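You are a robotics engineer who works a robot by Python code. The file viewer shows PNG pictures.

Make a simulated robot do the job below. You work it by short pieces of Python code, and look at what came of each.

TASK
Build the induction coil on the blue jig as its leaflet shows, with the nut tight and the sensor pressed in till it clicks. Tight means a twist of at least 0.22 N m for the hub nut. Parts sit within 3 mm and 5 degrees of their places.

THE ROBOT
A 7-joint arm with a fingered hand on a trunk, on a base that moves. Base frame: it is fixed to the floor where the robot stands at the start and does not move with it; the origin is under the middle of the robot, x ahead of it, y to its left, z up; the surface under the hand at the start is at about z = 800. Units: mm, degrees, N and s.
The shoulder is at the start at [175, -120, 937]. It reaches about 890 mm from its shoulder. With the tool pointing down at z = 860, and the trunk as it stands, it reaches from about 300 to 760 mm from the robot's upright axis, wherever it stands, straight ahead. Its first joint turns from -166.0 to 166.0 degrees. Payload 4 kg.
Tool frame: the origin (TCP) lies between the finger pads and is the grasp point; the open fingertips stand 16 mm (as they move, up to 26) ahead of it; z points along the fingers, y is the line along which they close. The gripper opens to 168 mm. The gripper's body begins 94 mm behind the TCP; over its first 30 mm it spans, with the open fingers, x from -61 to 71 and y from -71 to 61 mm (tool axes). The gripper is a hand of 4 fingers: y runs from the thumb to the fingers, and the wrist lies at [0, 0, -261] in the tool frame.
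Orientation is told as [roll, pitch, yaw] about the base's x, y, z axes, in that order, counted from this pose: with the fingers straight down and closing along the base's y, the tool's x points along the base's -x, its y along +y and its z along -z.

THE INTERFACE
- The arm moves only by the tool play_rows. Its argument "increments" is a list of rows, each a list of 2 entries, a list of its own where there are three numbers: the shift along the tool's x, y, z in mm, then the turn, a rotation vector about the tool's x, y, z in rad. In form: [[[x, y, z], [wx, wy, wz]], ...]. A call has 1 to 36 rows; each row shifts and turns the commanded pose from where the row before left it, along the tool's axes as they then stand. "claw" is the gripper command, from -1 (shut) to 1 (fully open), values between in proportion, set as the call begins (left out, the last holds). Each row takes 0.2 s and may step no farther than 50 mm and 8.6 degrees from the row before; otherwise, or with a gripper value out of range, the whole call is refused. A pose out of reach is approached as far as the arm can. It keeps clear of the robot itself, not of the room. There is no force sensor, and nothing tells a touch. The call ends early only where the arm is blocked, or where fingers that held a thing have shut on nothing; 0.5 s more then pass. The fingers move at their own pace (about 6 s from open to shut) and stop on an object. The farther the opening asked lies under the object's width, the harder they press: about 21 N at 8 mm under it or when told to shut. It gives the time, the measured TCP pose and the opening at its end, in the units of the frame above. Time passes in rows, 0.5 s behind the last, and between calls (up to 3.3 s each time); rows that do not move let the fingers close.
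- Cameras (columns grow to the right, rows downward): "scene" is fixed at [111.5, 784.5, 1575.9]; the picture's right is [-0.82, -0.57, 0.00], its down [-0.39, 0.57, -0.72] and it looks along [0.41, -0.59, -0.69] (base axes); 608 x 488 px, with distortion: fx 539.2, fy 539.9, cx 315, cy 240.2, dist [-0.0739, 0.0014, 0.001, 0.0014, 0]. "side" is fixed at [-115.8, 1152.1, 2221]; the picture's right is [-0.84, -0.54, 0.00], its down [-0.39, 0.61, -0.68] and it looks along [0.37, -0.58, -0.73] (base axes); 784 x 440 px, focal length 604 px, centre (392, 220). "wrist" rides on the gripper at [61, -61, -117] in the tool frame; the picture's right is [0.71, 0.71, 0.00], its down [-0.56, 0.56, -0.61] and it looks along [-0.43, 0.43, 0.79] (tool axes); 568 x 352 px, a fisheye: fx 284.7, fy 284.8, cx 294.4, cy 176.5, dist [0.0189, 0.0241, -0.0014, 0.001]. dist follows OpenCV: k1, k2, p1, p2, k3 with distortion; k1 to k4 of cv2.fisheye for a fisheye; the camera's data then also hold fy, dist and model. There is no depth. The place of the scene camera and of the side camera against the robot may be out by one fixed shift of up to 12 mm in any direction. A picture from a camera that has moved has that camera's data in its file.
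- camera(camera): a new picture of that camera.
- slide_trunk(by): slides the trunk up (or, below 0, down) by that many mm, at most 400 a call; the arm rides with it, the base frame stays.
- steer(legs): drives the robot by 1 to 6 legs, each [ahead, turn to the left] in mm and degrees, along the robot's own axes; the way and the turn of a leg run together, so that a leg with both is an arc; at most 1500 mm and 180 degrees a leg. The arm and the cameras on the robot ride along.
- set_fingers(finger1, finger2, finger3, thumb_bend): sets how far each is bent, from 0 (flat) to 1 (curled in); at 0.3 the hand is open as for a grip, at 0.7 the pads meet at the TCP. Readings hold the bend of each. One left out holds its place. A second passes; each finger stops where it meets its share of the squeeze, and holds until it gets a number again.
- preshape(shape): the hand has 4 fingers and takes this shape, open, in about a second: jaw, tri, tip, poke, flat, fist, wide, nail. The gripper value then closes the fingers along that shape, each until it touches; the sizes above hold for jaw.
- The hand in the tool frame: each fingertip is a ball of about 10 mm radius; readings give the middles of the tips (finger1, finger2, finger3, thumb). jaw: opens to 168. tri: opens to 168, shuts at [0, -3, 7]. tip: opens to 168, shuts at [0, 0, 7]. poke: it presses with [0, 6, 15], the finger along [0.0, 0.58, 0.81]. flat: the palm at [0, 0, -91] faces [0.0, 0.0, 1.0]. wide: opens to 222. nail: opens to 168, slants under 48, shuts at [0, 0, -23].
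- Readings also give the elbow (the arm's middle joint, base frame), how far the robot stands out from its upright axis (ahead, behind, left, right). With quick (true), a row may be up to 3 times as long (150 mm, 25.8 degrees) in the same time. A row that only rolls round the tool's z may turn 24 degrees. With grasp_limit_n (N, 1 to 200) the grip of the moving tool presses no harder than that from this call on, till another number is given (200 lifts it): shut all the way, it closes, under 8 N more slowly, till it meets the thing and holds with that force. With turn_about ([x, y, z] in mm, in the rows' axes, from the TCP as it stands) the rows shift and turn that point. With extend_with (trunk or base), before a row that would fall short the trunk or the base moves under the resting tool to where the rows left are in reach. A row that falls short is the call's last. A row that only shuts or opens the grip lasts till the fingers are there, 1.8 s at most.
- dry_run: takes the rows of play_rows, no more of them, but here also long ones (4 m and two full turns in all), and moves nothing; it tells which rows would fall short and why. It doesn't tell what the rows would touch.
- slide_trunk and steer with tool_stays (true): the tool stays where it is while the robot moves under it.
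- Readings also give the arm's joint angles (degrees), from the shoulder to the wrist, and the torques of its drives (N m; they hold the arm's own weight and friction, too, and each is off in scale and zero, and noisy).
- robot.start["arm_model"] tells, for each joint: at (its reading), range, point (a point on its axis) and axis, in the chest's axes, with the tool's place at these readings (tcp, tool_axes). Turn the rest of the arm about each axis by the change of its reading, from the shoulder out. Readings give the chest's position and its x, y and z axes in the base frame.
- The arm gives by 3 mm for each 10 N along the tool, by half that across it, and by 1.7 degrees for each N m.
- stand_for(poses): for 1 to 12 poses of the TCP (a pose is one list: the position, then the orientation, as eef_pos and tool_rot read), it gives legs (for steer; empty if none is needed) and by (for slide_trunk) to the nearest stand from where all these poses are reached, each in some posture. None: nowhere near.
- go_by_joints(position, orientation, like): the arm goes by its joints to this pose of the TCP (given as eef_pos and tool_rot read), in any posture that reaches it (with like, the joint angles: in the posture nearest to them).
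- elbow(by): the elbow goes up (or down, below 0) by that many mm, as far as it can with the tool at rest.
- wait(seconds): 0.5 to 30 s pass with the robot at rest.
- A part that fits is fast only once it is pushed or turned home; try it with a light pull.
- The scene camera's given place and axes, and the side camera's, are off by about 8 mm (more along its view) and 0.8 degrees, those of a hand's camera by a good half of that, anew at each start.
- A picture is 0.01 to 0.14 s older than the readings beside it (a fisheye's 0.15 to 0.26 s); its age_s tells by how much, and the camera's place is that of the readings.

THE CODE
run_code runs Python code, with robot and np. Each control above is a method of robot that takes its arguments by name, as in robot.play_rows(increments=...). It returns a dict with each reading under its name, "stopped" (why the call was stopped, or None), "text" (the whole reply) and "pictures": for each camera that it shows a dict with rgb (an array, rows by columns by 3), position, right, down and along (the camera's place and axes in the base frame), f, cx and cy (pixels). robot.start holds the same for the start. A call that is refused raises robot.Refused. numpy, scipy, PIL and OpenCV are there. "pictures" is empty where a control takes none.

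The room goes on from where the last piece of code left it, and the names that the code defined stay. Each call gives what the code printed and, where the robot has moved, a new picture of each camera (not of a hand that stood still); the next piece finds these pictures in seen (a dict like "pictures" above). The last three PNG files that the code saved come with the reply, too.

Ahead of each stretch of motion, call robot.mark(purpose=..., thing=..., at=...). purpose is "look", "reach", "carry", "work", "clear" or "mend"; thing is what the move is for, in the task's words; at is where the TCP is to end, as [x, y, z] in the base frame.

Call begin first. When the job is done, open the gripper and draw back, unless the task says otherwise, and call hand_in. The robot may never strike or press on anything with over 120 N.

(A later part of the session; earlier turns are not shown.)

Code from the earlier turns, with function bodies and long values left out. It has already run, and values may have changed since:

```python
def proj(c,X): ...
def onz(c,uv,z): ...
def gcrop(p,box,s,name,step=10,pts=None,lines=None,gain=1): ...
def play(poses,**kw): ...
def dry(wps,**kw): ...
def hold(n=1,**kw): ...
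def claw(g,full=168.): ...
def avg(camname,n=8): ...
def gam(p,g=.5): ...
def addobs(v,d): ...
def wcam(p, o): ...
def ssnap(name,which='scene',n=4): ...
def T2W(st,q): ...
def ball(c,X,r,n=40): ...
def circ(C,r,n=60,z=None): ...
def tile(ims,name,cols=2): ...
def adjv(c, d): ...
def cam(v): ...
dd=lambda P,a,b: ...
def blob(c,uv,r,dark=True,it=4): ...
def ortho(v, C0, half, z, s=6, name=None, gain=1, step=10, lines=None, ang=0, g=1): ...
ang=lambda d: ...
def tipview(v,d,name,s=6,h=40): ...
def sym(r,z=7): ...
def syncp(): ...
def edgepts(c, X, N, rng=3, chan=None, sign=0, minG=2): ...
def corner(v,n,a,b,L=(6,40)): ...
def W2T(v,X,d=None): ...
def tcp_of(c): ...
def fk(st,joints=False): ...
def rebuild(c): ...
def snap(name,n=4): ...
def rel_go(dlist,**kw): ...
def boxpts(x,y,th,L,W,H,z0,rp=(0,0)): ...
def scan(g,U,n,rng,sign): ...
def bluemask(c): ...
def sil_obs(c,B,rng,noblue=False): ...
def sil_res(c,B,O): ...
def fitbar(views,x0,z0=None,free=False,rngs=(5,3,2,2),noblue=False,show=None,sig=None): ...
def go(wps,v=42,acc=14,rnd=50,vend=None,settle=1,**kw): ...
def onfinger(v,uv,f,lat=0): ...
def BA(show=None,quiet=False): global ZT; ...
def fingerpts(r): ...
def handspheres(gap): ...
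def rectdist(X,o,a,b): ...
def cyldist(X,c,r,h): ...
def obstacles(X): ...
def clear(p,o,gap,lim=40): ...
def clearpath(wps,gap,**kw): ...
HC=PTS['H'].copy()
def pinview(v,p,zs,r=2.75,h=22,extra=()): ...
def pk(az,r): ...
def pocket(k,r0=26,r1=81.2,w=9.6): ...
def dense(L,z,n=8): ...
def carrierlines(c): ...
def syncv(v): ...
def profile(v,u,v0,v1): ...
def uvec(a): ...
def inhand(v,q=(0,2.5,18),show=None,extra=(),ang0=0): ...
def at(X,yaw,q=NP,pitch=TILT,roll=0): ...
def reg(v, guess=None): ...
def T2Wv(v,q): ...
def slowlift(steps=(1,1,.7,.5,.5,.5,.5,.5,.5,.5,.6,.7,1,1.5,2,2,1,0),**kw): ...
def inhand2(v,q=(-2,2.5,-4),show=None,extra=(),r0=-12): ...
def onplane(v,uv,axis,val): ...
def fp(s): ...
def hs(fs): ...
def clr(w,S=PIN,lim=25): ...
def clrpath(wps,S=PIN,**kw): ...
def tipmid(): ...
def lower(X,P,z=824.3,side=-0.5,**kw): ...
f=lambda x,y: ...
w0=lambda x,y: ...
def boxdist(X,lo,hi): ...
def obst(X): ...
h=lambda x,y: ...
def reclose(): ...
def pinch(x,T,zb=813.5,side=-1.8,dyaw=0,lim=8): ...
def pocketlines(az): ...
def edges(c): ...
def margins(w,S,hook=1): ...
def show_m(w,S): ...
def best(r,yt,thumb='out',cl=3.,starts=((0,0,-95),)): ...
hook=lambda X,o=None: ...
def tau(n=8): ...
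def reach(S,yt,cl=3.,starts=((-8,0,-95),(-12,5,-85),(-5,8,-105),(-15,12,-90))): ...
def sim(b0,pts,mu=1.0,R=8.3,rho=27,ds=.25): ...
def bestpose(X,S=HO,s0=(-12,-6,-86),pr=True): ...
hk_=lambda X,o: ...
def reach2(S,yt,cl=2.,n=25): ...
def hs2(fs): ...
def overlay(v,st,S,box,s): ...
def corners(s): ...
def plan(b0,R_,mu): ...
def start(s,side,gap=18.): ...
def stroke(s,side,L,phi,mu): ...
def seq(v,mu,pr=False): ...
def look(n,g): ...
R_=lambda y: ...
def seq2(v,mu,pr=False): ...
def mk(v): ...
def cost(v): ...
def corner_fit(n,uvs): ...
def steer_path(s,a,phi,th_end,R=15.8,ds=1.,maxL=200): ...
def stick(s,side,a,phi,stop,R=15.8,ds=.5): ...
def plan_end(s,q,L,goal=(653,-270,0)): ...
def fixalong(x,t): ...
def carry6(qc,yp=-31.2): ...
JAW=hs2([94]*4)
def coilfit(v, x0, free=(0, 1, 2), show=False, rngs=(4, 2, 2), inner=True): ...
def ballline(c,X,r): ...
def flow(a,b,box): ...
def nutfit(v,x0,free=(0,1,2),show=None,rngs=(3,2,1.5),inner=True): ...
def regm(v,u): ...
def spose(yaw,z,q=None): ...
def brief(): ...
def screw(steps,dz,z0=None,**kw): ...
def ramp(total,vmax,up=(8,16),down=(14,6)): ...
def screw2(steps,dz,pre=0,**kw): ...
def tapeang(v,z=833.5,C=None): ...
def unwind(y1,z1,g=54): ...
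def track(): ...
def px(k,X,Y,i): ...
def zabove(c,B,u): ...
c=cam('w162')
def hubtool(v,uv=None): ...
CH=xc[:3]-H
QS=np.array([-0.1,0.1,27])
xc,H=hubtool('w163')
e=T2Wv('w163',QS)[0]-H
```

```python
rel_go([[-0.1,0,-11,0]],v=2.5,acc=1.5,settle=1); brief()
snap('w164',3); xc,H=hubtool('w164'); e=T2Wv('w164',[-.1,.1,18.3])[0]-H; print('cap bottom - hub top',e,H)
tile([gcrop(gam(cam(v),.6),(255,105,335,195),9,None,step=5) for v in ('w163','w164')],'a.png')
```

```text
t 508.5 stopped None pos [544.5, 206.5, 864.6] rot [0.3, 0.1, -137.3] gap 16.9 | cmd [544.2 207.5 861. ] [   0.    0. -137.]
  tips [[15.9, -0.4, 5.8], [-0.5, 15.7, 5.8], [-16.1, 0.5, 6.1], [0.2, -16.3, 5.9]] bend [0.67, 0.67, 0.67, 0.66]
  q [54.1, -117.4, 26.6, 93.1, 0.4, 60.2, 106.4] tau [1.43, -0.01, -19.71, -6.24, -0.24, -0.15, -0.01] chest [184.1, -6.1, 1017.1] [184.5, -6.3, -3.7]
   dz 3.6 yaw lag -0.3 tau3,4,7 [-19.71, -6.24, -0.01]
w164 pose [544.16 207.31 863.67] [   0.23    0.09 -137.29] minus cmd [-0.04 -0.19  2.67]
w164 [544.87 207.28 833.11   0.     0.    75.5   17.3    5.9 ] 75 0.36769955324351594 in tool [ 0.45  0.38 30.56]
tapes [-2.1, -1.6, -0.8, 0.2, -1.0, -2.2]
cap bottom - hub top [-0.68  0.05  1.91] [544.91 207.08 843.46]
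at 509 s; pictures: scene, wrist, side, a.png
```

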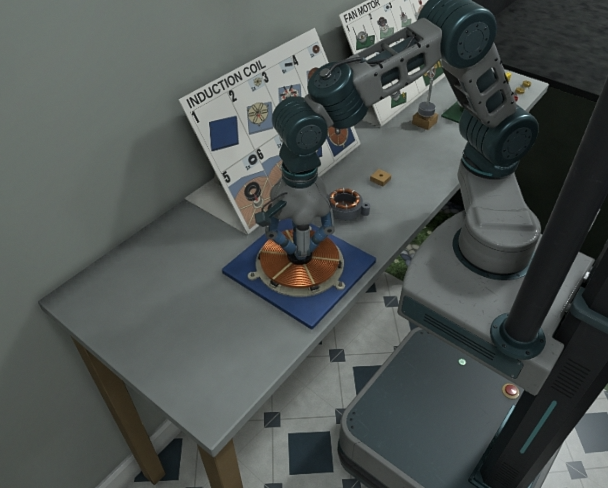

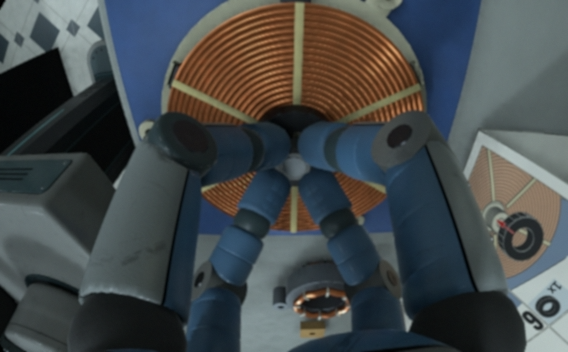

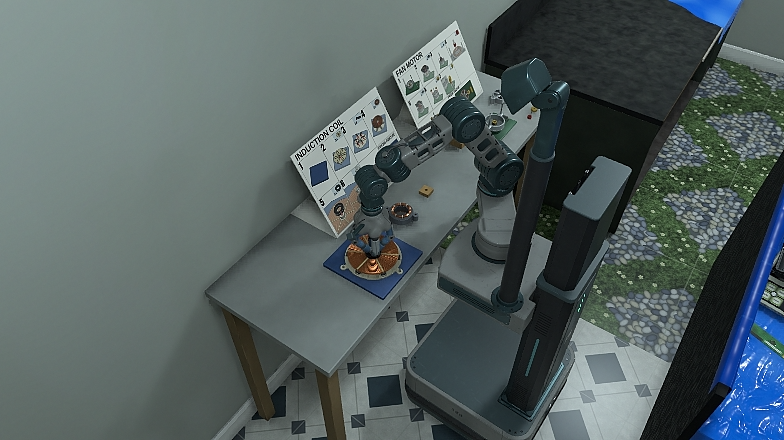

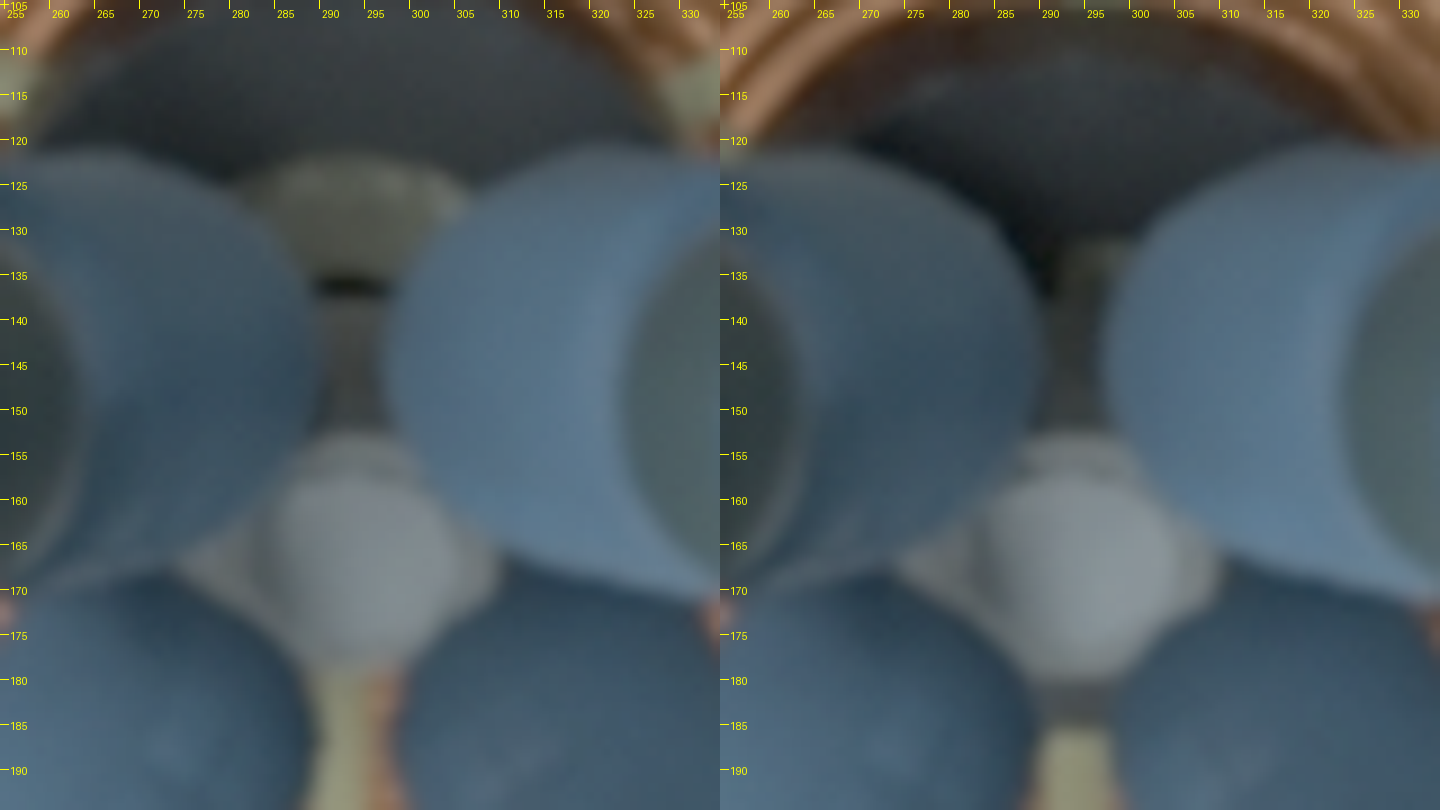

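```python
robot.mark(purpose='work',thing='sensor',at=[544.6,205.9,860.5])
rel_go([[0.3,0,-7.5,0]],v=2,acc=1.5,settle=1); brief()
snap('w165',4); xc,H=hubtool('w165'); print('hub top in tool',W2T('w165',H))
tile([gcrop(gam(cam(v),.6),(255,105,335,195),9,None,step=5) for v in ('w164','w165')],'a.png')
```

```text
t 509.8 stopped None pos [543.8, 206.9, 861.0] rot [0.2, 0.3, -137.3] gap 17.3 | cmd [544.5 207.5 853.5] [   0.    0. -137.]
  tips [[15.9, -0.4, 5.8], [-0.4, 15.9, 5.4], [-16.1, 0.5, 6.1], [0.2, -16.3, 5.9]] bend [0.67, 0.67, 0.67, 0.66]
  q [54.1, -117.2, 26.9, 93.3, 0.3, 59.7, 106.3] tau [0.83, 0.01, -11.49, -3.22, -0.14, -0.95, 0.02] chest [181.6, -5.5, 1017.0] [184.5, -6.3, -3.7]
   dz 7.5 yaw lag -0.3 tau3,4,7 [-11.49, -3.22, 0.02]
w165 pose [543.62 206.74 861.18] [   0.16    0.22 -137.32] minus cmd [-0.88 -0.76  7.68]
w165 [543.83 206.95 833.22   0.     0.    75.5   17.3    5.9 ] 74 0.3531199644270325 in tool [ 0.18 -0.09 27.97]
tapes [-2.1, -1.6, -0.8, -0.0, -1.1, -2.1]
hub top in tool [ 0.12  0.11 17.62]
at 510 s; pictures: scene, wrist, side, a.png
```

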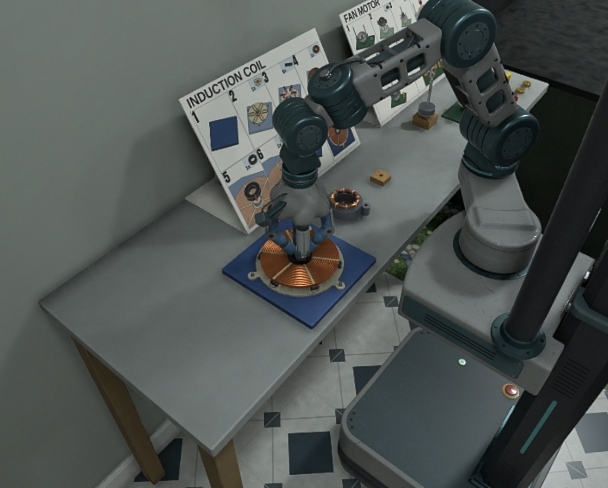

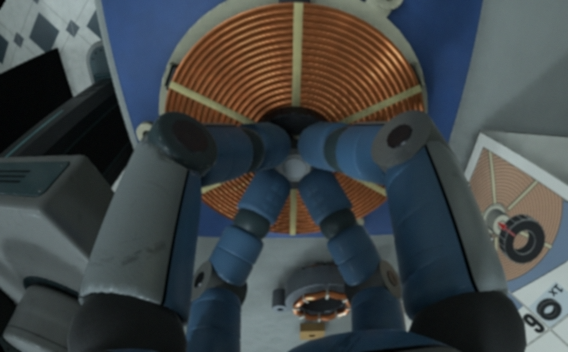

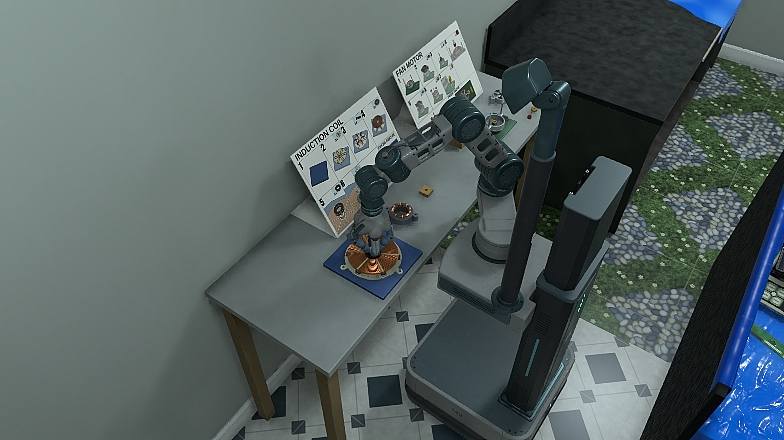

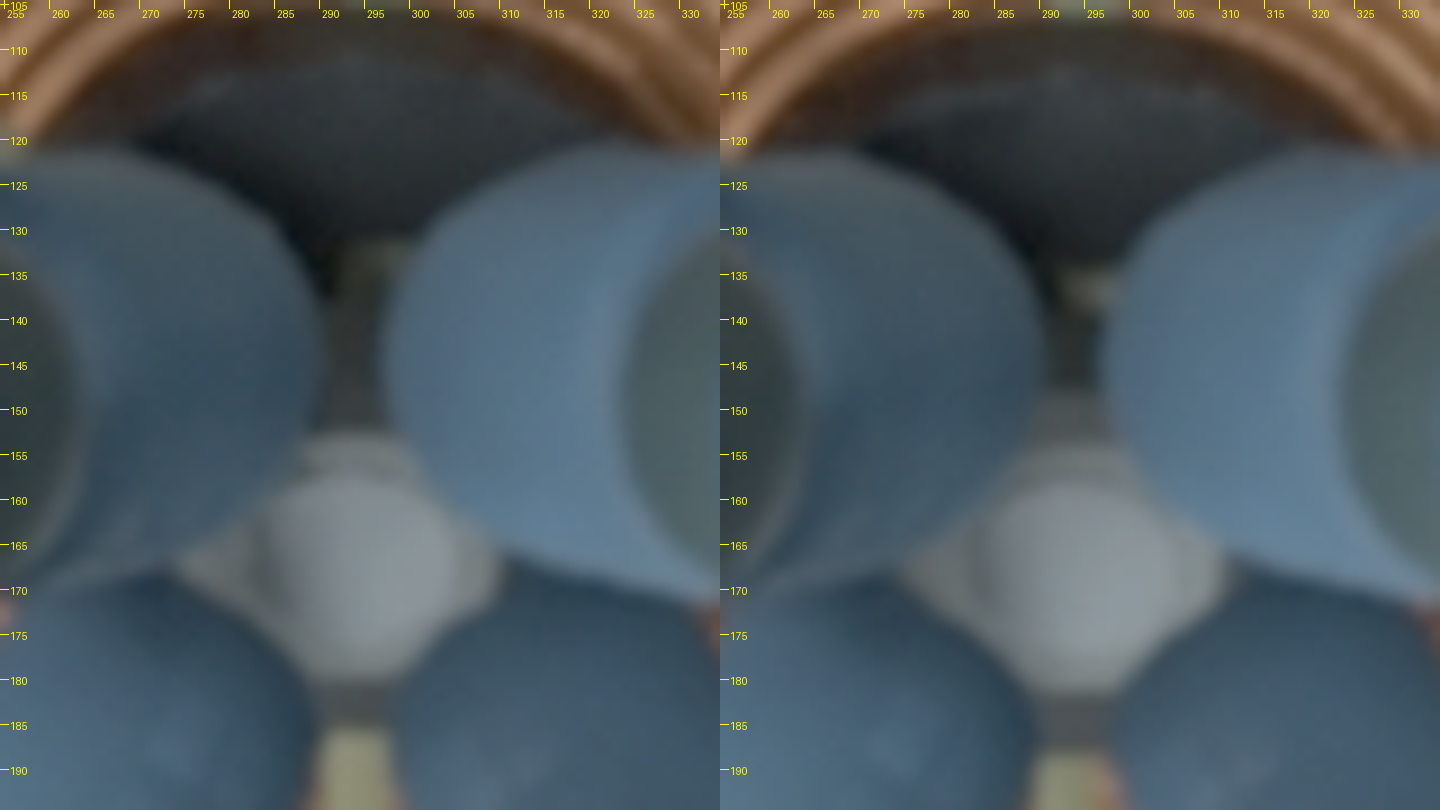

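```python
rel_go([[0,0,8.3,0]],v=2.5,acc=1.5,settle=2); brief()
snap('w166',4); xc,H=hubtool('w166'); print('hub top in tool',W2T('w166',H))
tile([gcrop(gam(cam(v),.5),(255,105,335,195),9,None,step=5) for v in ('w165','w166')],'a.png')
```

```text
t 511.3 stopped None pos [544.7, 208.1, 862.1] rot [0.2, 0.0, -137.2] gap 16.0 | cmd [544.5 207.5 861.8] [   0.    0. -137.]
  tips [[15.9, -0.4, 5.8], [0.7, 16.3, 4.9], [-16.8, 0.3, 5.5], [0.2, -16.3, 5.9]] bend [0.67, 0.67, 0.67, 0.66]
  q [53.8, -117.0, 26.7, 93.2, 0.3, 60.2, 106.3] tau [1.15, 0.62, -20.88, -7.9, -0.03, -1.03, 0.01] chest [182.5, -6.1, 1016.3] [184.5, -6.3, -3.7]
   dz 0.3 yaw lag -0.2 tau3,4,7 [-20.88, -7.9, 0.01]
w166 pose [544.7  207.71 862.64] [   0.19   -0.06 -137.21] minus cmd [0.2  0.21 0.84]
w166 [544.74 207.81 833.62   0.     0.    75.5   17.3    5.9 ] 73 0.3446416815882064 in tool [ 0.13 -0.14 29.02]
tapes [-1.9, -1.5, -0.8, -1.0, -2.0]
hub top in tool [ 0.01  0.06 18.67]
at 511 s; pictures: scene, wrist, side, a.png
```

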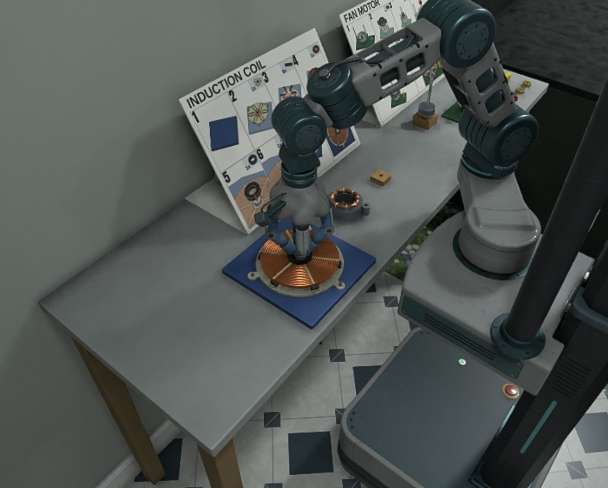

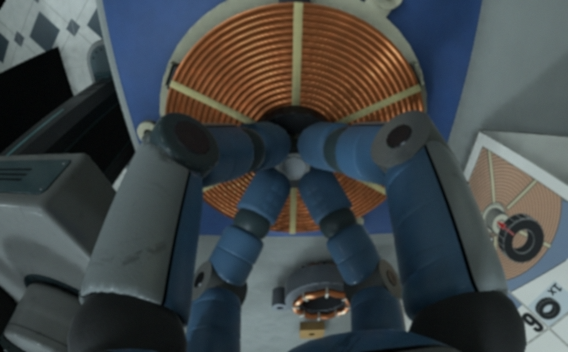

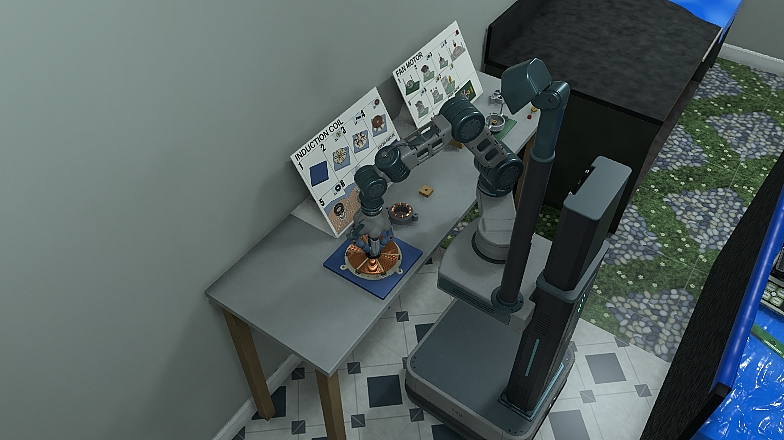

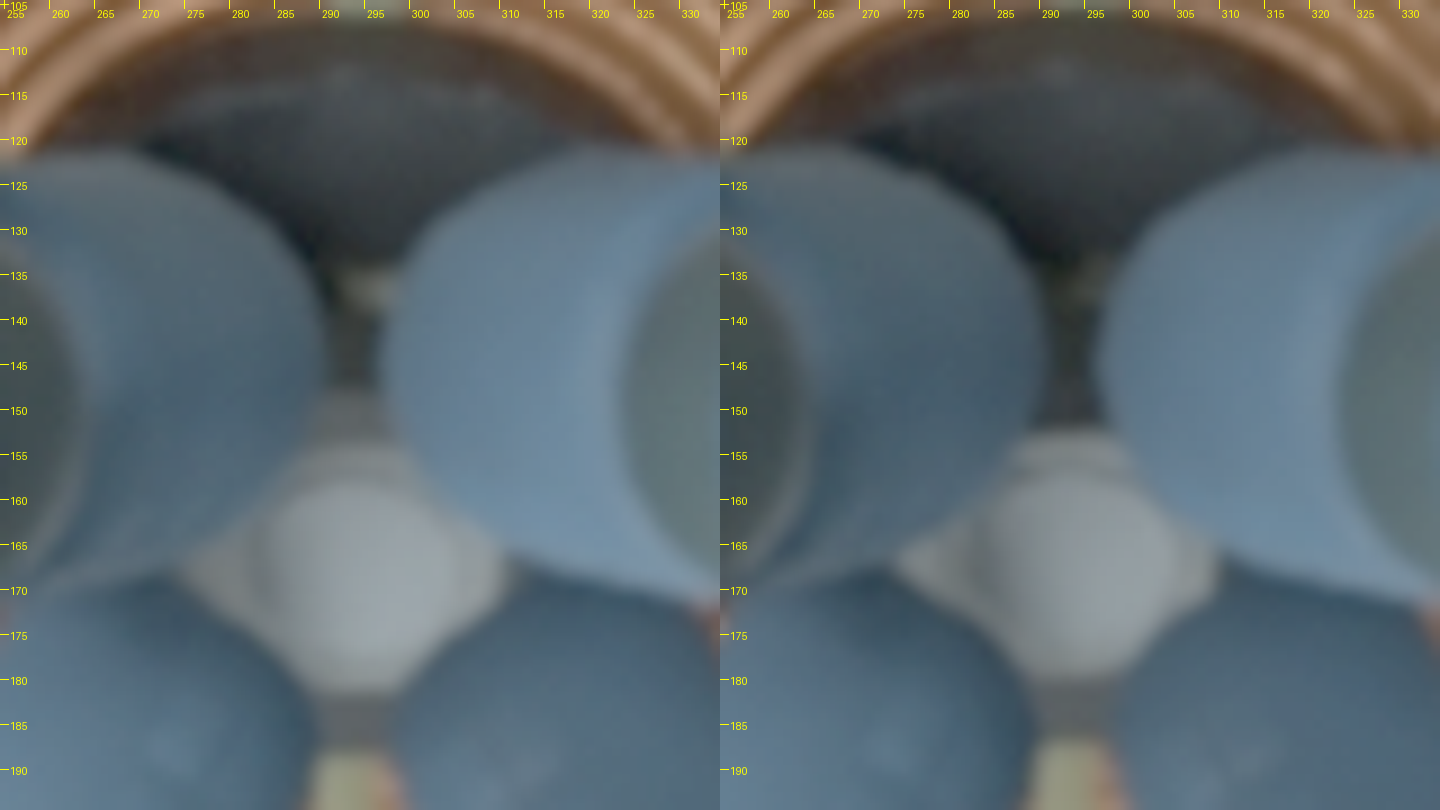

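```python
rel_go([[0,0,1.5,0]],v=1,acc=1,settle=2); brief()
snap('w167',4); xc,H=hubtool('w167'); print('hub top in tool',W2T('w167',H))
tile([gcrop(gam(cam(v),.5),(255,105,335,195),9,None,step=5) for v in ('w166','w167')],'a.png')
for box in ((150,5,190,40),(270,260,350,300),(205,25,235,50),(285,150,305,182)): print(box,flow('w166','w167',box))
```

```text
t 512.8 stopped None pos [545.7, 207.4, 866.5] rot [0.2, 0.3, -137.3] gap 14.0 | cmd [544.5 207.5 863.3] [   0.    0. -137.]
  tips [[10.8, -0.1, 4.7], [0.1, 12.1, 3.7], [-12.5, -0.3, 4.8], [-0.5, -12.7, 5.4]] bend [0.7, 0.7, 0.7, 0.67]
  q [53.8, -117.0, 26.1, 93.0, 0.4, 60.7, 106.3] tau [0.78, 0.41, -17.16, -6.23, -0.1, -0.64, -0.02] chest [182.4, -6.2, 1016.4] [184.5, -6.3, -3.7]
   dz 3.2 yaw lag -0.3 tau3,4,7 [-17.16, -6.23, -0.02]
w167 pose [544.97 207.27 867.63] [   0.18    0.24 -137.27] minus cmd [ 0.47 -0.23  4.33]
w167 [544.74 207.3  833.86   0.     0.    75.5   17.3    5.9 ] 74 0.32016096830646384 in tool [-0.28 -0.28 33.77]
tapes [-2.0, -1.6, -0.9, -1.0]
hub top in tool [-0.35 -0.07 23.42]
(150, 5, 190, 40) (array([ 2. , -0.6]), np.float32(0.9903447))
(270, 260, 350, 300) (array([-0.4, -3.4]), np.float32(0.95664805))
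(205, 25, 235, 50) (array([ 1.8, -1.4]), np.float32(0.97879255))
(285, 150, 305, 182) (array([-122.4, -150. ]), np.float32(0.75914276))
at 513 s; pictures: scene, wrist, side, a.png
```

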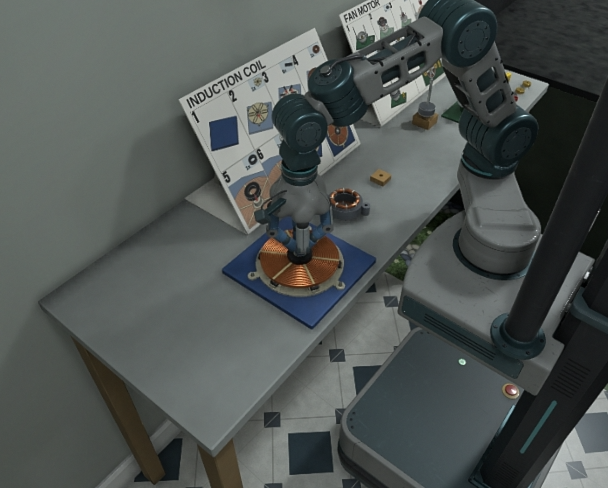

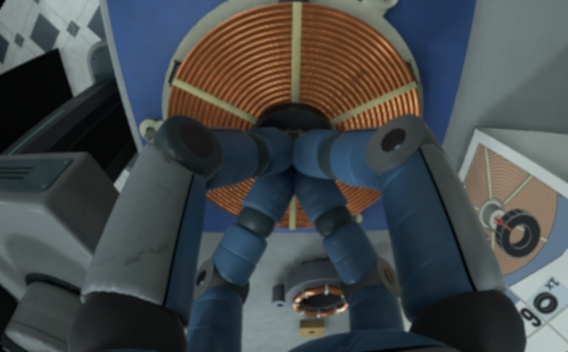

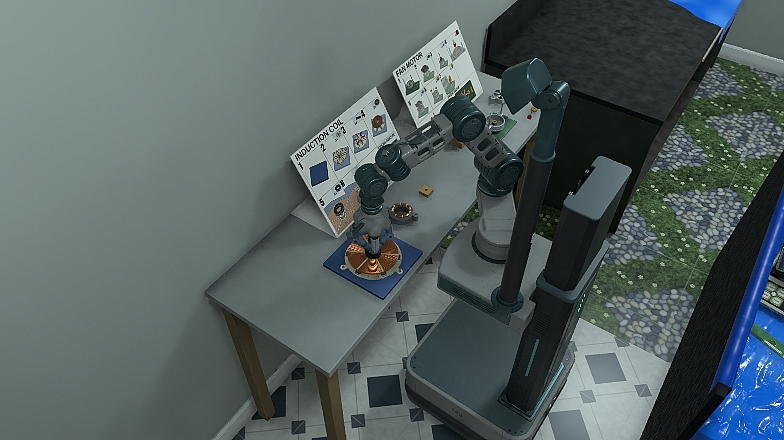

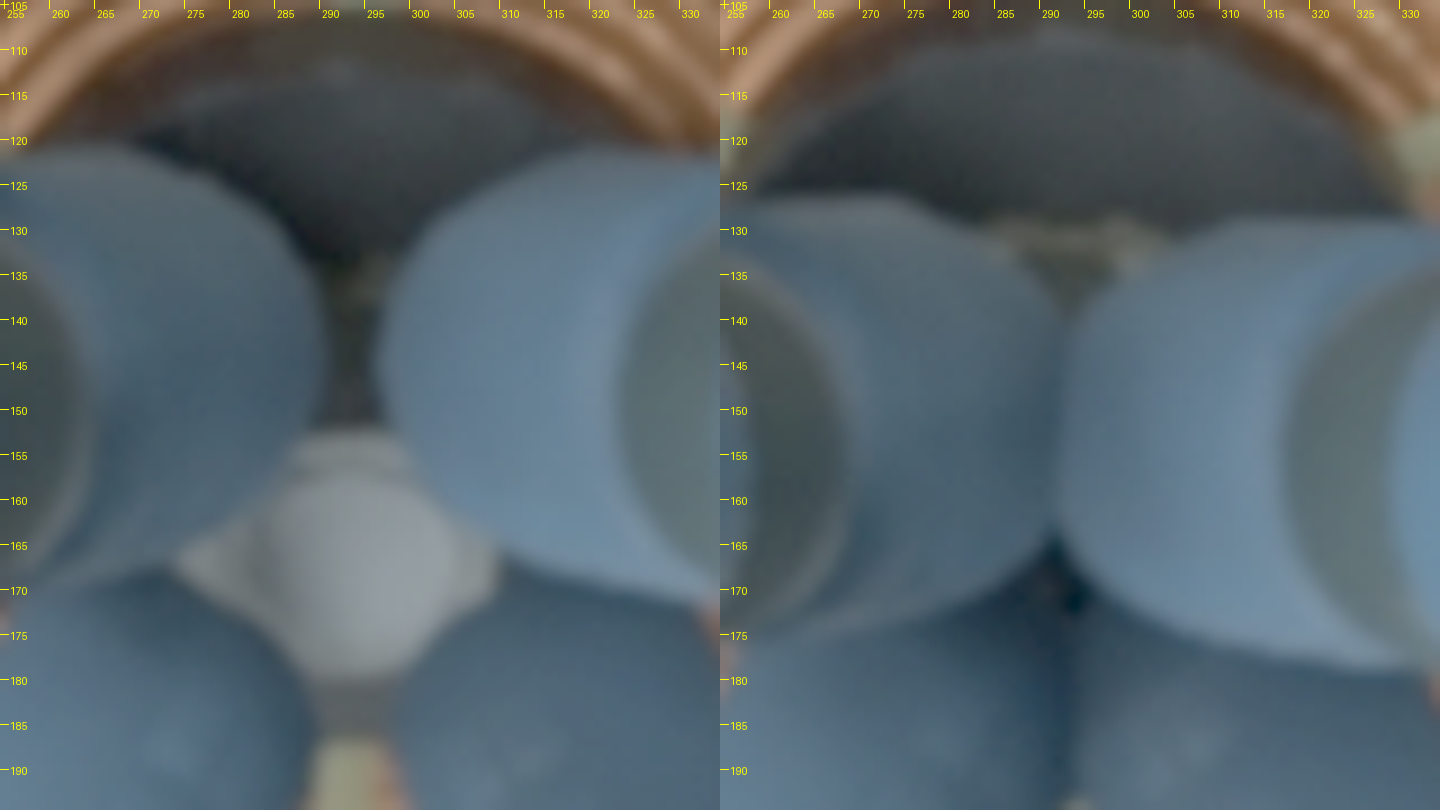

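```python
robot.mark(purpose='work',thing='sensor',at=[544.6,205.9,866.0])
rel_go([[0,0,-8,0]],v=2.5,acc=1.5,settle=1,grasp_limit_n=18); brief()
snap('w168',3); xc,H=hubtool('w168'); print('hub top in tool',W2T('w168',H))
```

```text
t 514.2 stopped None pos [545.0, 207.0, 866.7] rot [0.2, 0.4, -137.3] gap 14.4 | cmd [544.5 207.5 855.3] [   0.    0. -137.]
  tips [[10.8, -0.1, 4.7], [0.1, 12.1, 3.7], [-12.5, -0.3, 4.8], [-0.3, -11.4, 5.2]] bend [0.7, 0.7, 0.7, 0.67]
  q [53.6, -116.9, 26.3, 93.1, 0.5, 60.4, 106.3] tau [0.7, -0.02, -8.2, -1.95, -0.33, -1.76, -0.03] chest [182.3, -7.7, 1017.5] [184.5, -6.3, -3.7]
   dz 11.4 yaw lag -0.3 tau3,4,7 [-8.2, -1.95, -0.03]
w168 pose [544.59 207.14 866.87] [   0.2     0.31 -137.31] minus cmd [ 0.09 -0.36 11.57]
w168 [544.43 207.01 833.69   0.     0.    75.5   17.3    5.9 ] 76 0.2937729338481507 in tool [-0.38 -0.13 33.18]
tapes [-2.1, -1.5, -0.7, -0.9]
hub top in tool [-0.43  0.08 22.83]
at 514 s; pictures: scene, wrist, side
```

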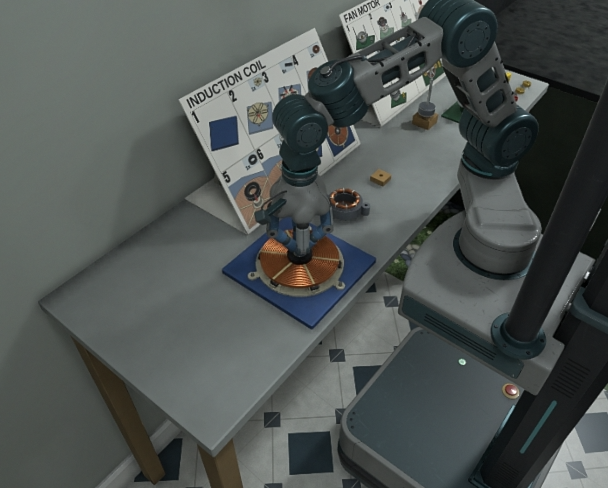

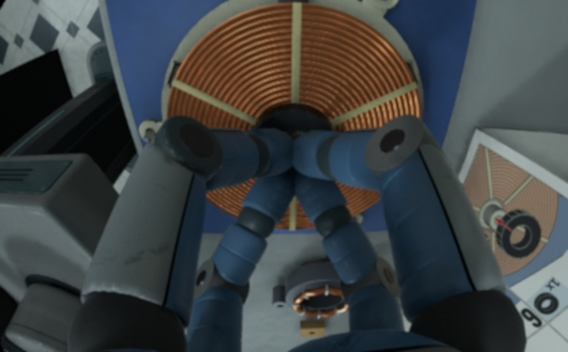

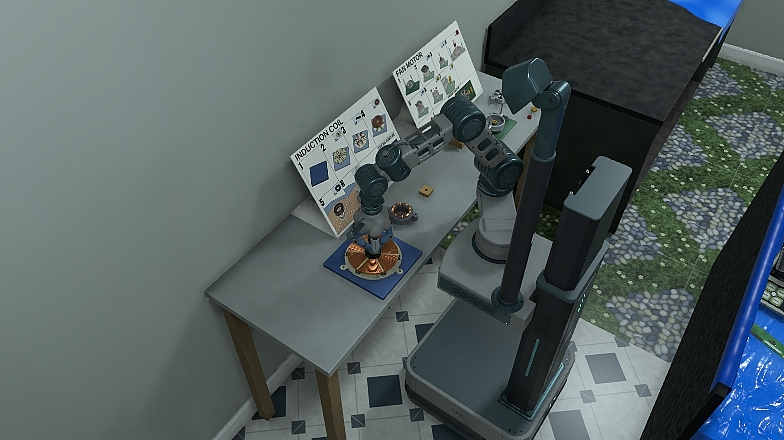

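```python
robot.mark(purpose='clear',thing='sensor',at=[520.0,180.0,975.0])
slowlift((3.5,4,2,1,1,2,3,2,0),claw=1.0,grasp_limit_n=200)
snap('w169',5); xc,H=hubtool('w169'); print('hub top in tool',W2T('w169',H),H); c=cam('w169')
tile([gcrop(gam(c,.7),(250,100,340,190),8,None,step=5),gcrop(gam(c,.7),(250,100,340,190),8,None,step=5,lines=[proj(c,circ(H,10)),proj(c,circ(H,11.9)),proj(c,circ(H+[0,0,12],6))])],'a.png')
```

```text
t 516.1 stopped None pos [545.8, 208.0, 874.5] rot [0.3, 0.0, -137.3] gap 167.7 | cmd [544.5 207.5 873.8] [   0.    0. -137.]
  tips [[92.8, 0.5, 6.3], [-0.4, 94.4, 6.9], [-94.1, 1.0, 7.2], [0.5, -93.6, 6.7]] bend [0.3, 0.3, 0.3, 0.29]
  q [53.0, -116.4, 25.3, 92.6, 0.4, 62.0, 106.5] tau [1.08, 0.3, -18.84, -6.75, -0.07, -0.14, 0.03] chest [182.9, -5.3, 1016.4] [184.5, -6.3, -3.7]
w169 pose [545.65 208.37 874.88] [   0.19    0.07 -137.28] minus cmd [1.15 0.87 1.08]
w169 [545.74 207.48 834.22   0.     0.    75.5   17.3    5.9 ] 120 0.30576573781304583 in tool [-0.59  0.58 40.67]
tapes [-1.9, -1.2, -0.6, -0.8, -1.4, -1.9]
hub top in tool [-0.68  0.79 30.32] [545.78 207.28 844.57]
at 516 s; pictures: scene, wrist, side, a.png
```

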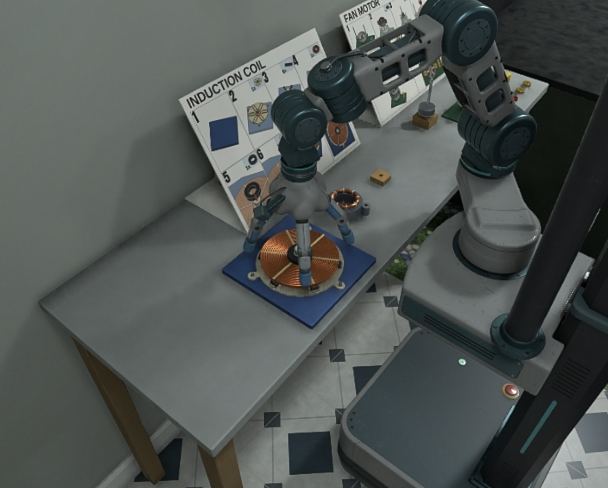

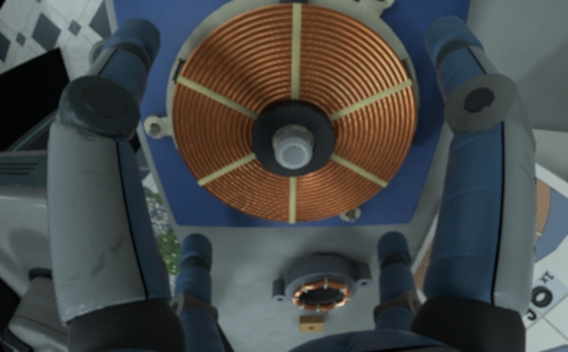

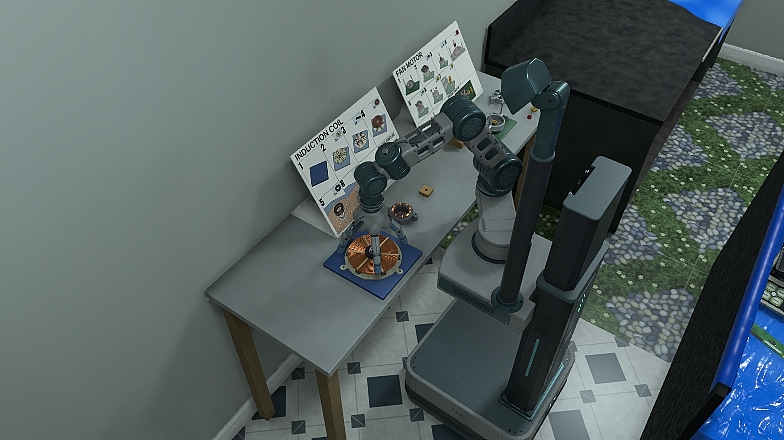

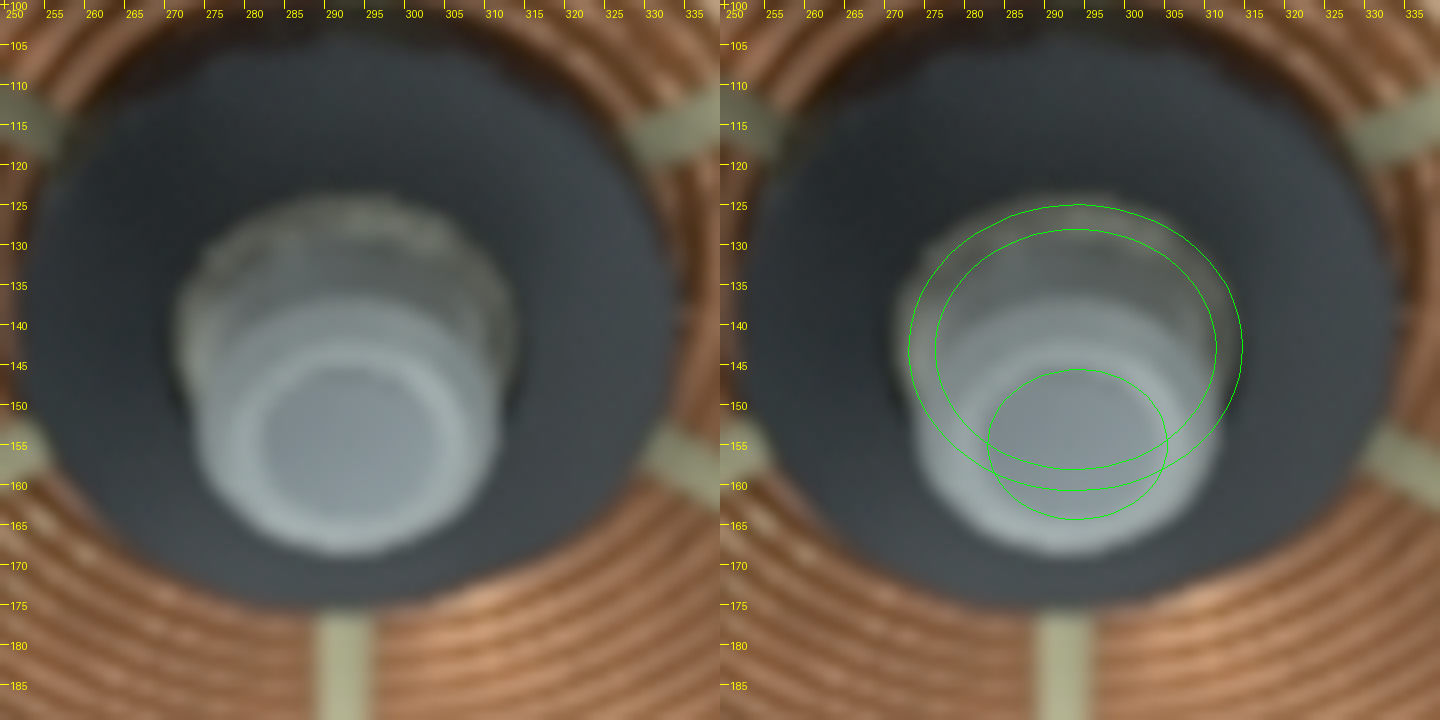

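```python
W=[[540,203,925,0,0,-137],[505,160,1000,0,0,-137]]; print(clrpath(W,JAW))
robot.mark(purpose='clear',thing='induction coil',at=[505.0,160.0,1000.0])
go(W,v=36,acc=10,rnd=30,settle=2)
snap('w170',3); ssnap('sc170'); ssnap('sd170','side')
s0=robot.start['pictures']
tile([gcrop(s0['scene']['rgb'],(160,0,560,420),2,None,step=0),gcrop(cam('sc170'),(160,0,560,420),2,None,step=0)],'a.png')
tile([gcrop(s0['side']['rgb'],(280,10,540,360),3,None,step=0),gcrop(cam('sd170'),(280,10,540,360),3,None,step=0)],'b.png')
```

```text
{}
t 518.3 stopped None pos [505.1, 161.0, 1001.9] rot [0.3, 0.0, -137.3] gap 167.7 | cmd [ 505.  160. 1000.] [   0.    0. -137.]
  tips [[92.8, 0.5, 6.3], [-0.4, 94.4, 6.9], [-94.1, 1.0, 7.2], [0.5, -93.6, 6.7]] bend [0.3, 0.3, 0.3, 0.29]
  q [53.2, -118.4, 6.6, 92.7, 1.2, 80.6, 107.4] tau [1.06, 0.6, -13.93, -7.4, -0.12, 0.03, 0.04] chest [182.9, -5.3, 1016.4] [184.5, -6.3, -3.7]
w170 pose [ 505.03  161.73 1002.3 ] [   0.22    0.06 -137.26] minus cmd [0.03 1.73 2.3 ]
at 518 s; pictures: scene, wrist, side, a.png, b.png
```

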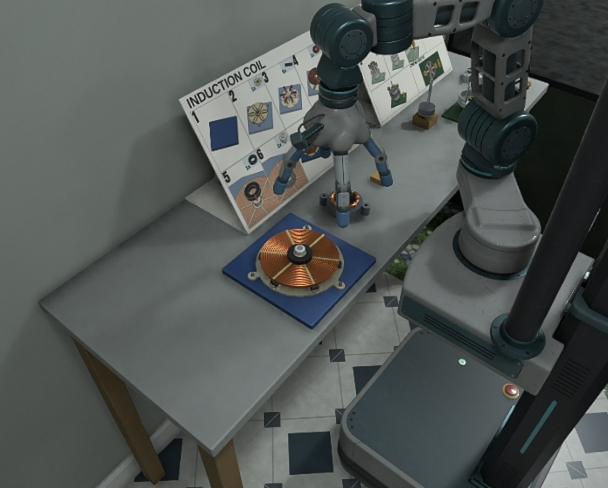

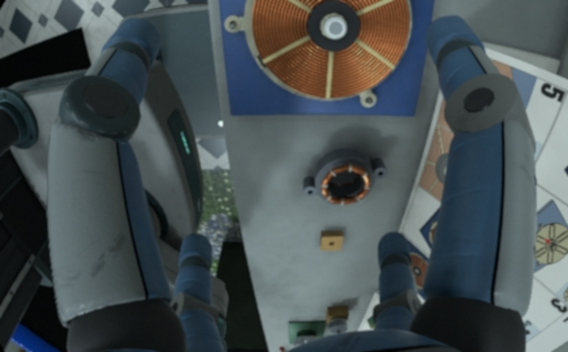

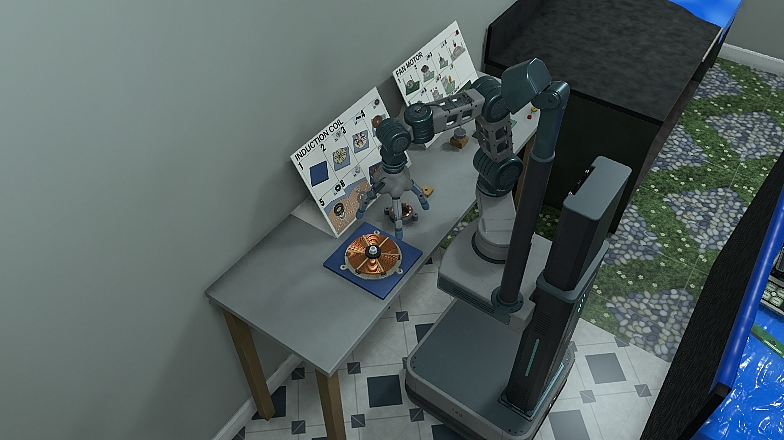

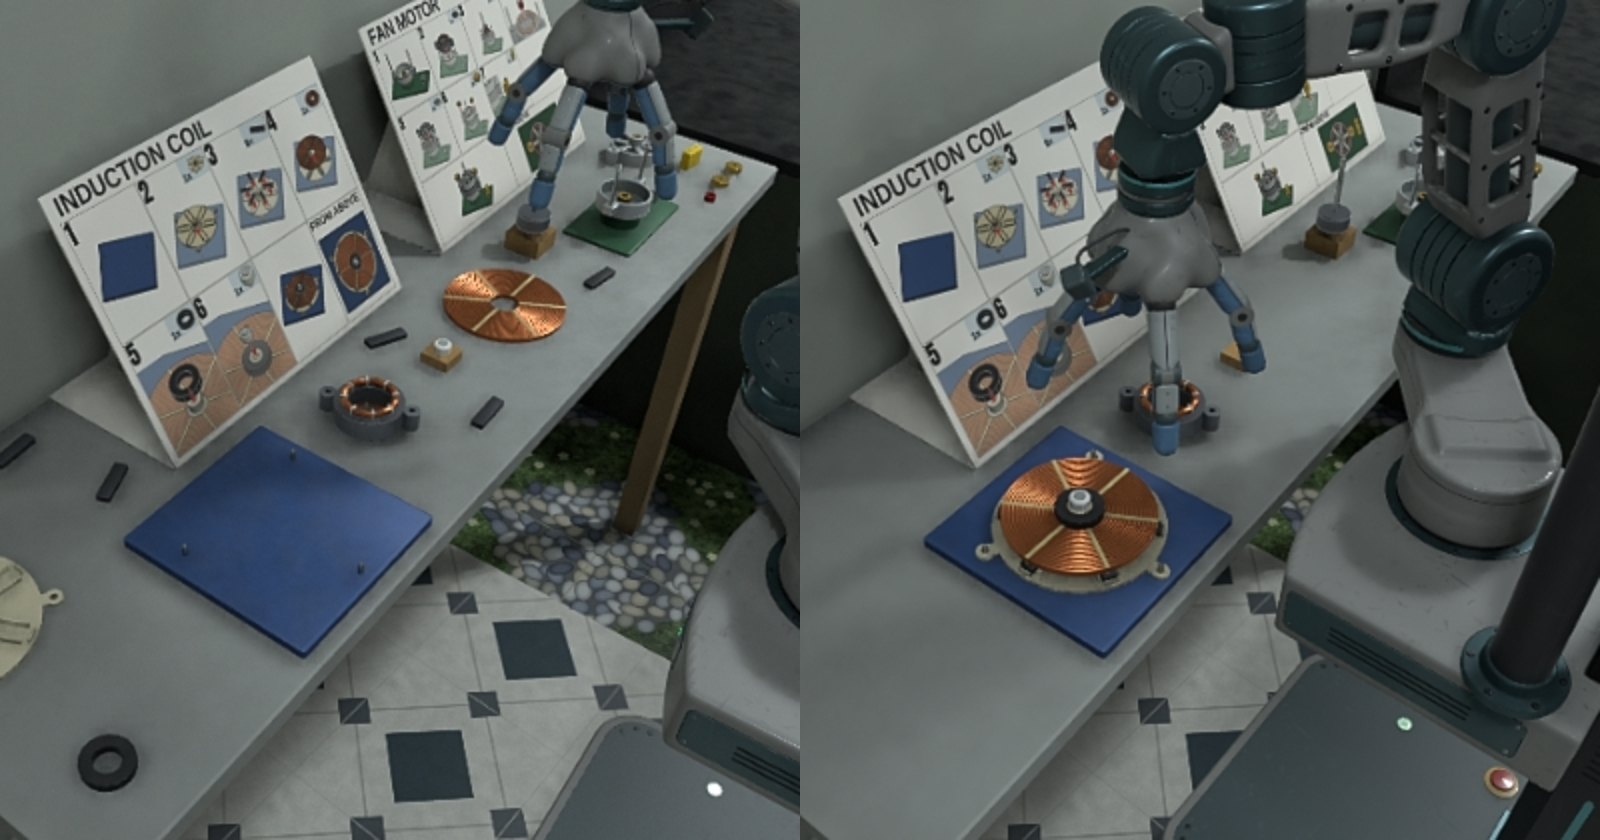

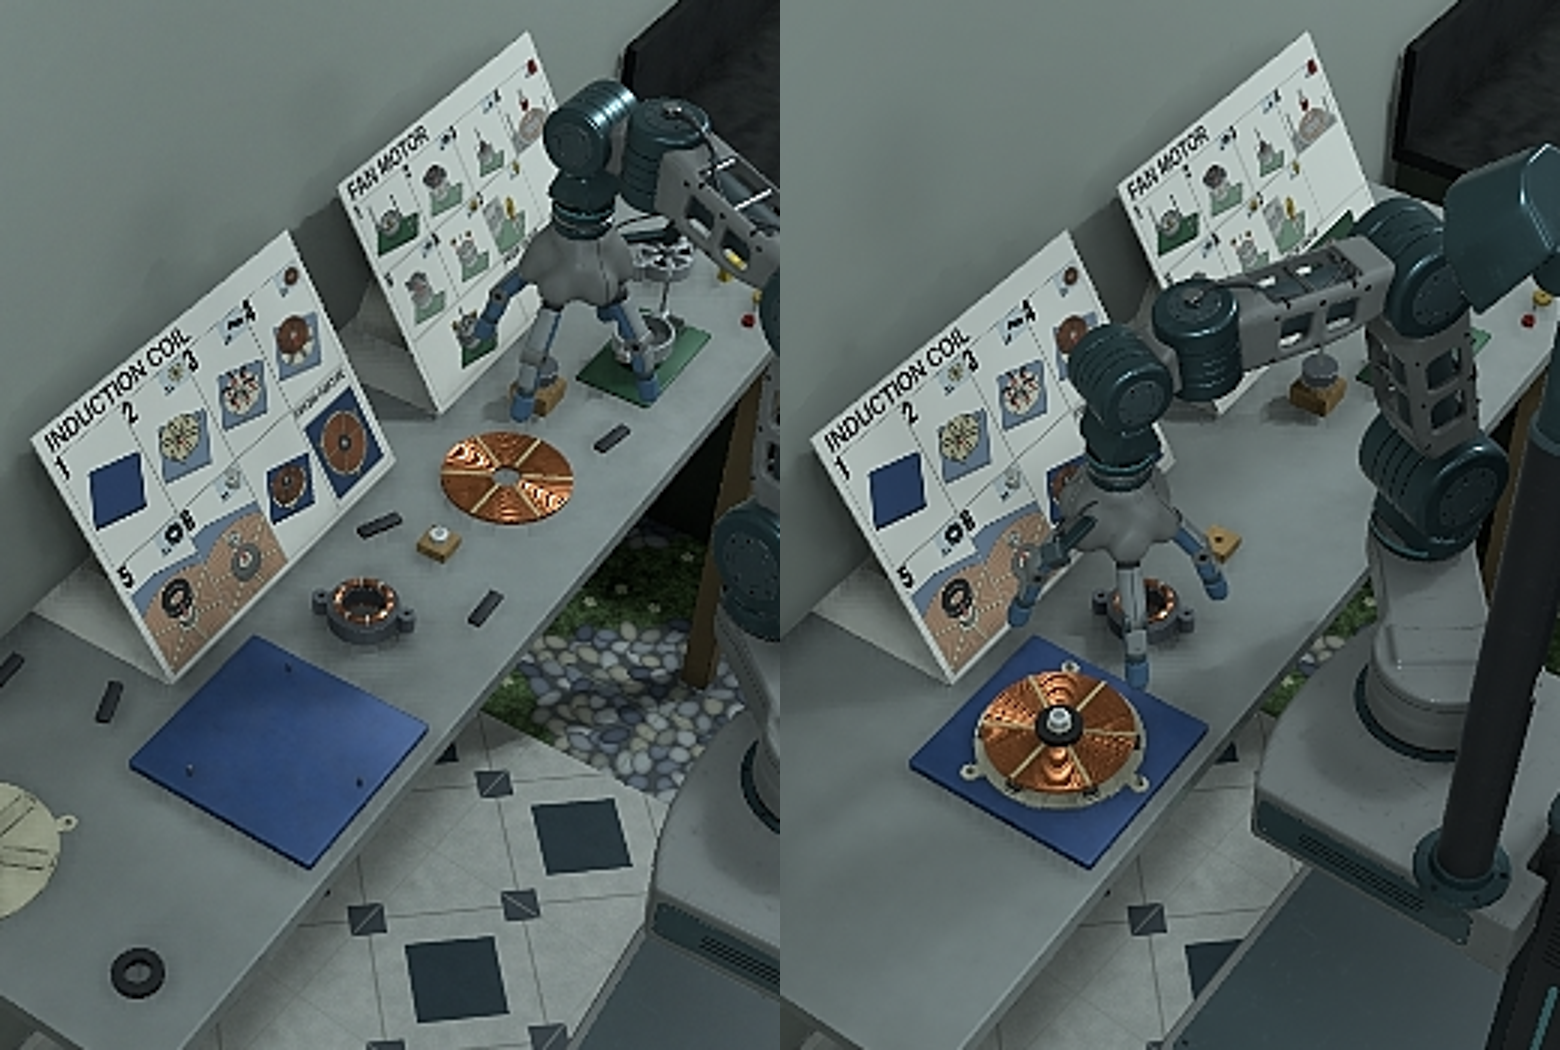

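Request:
hand_in()

```text
Handed in.
```

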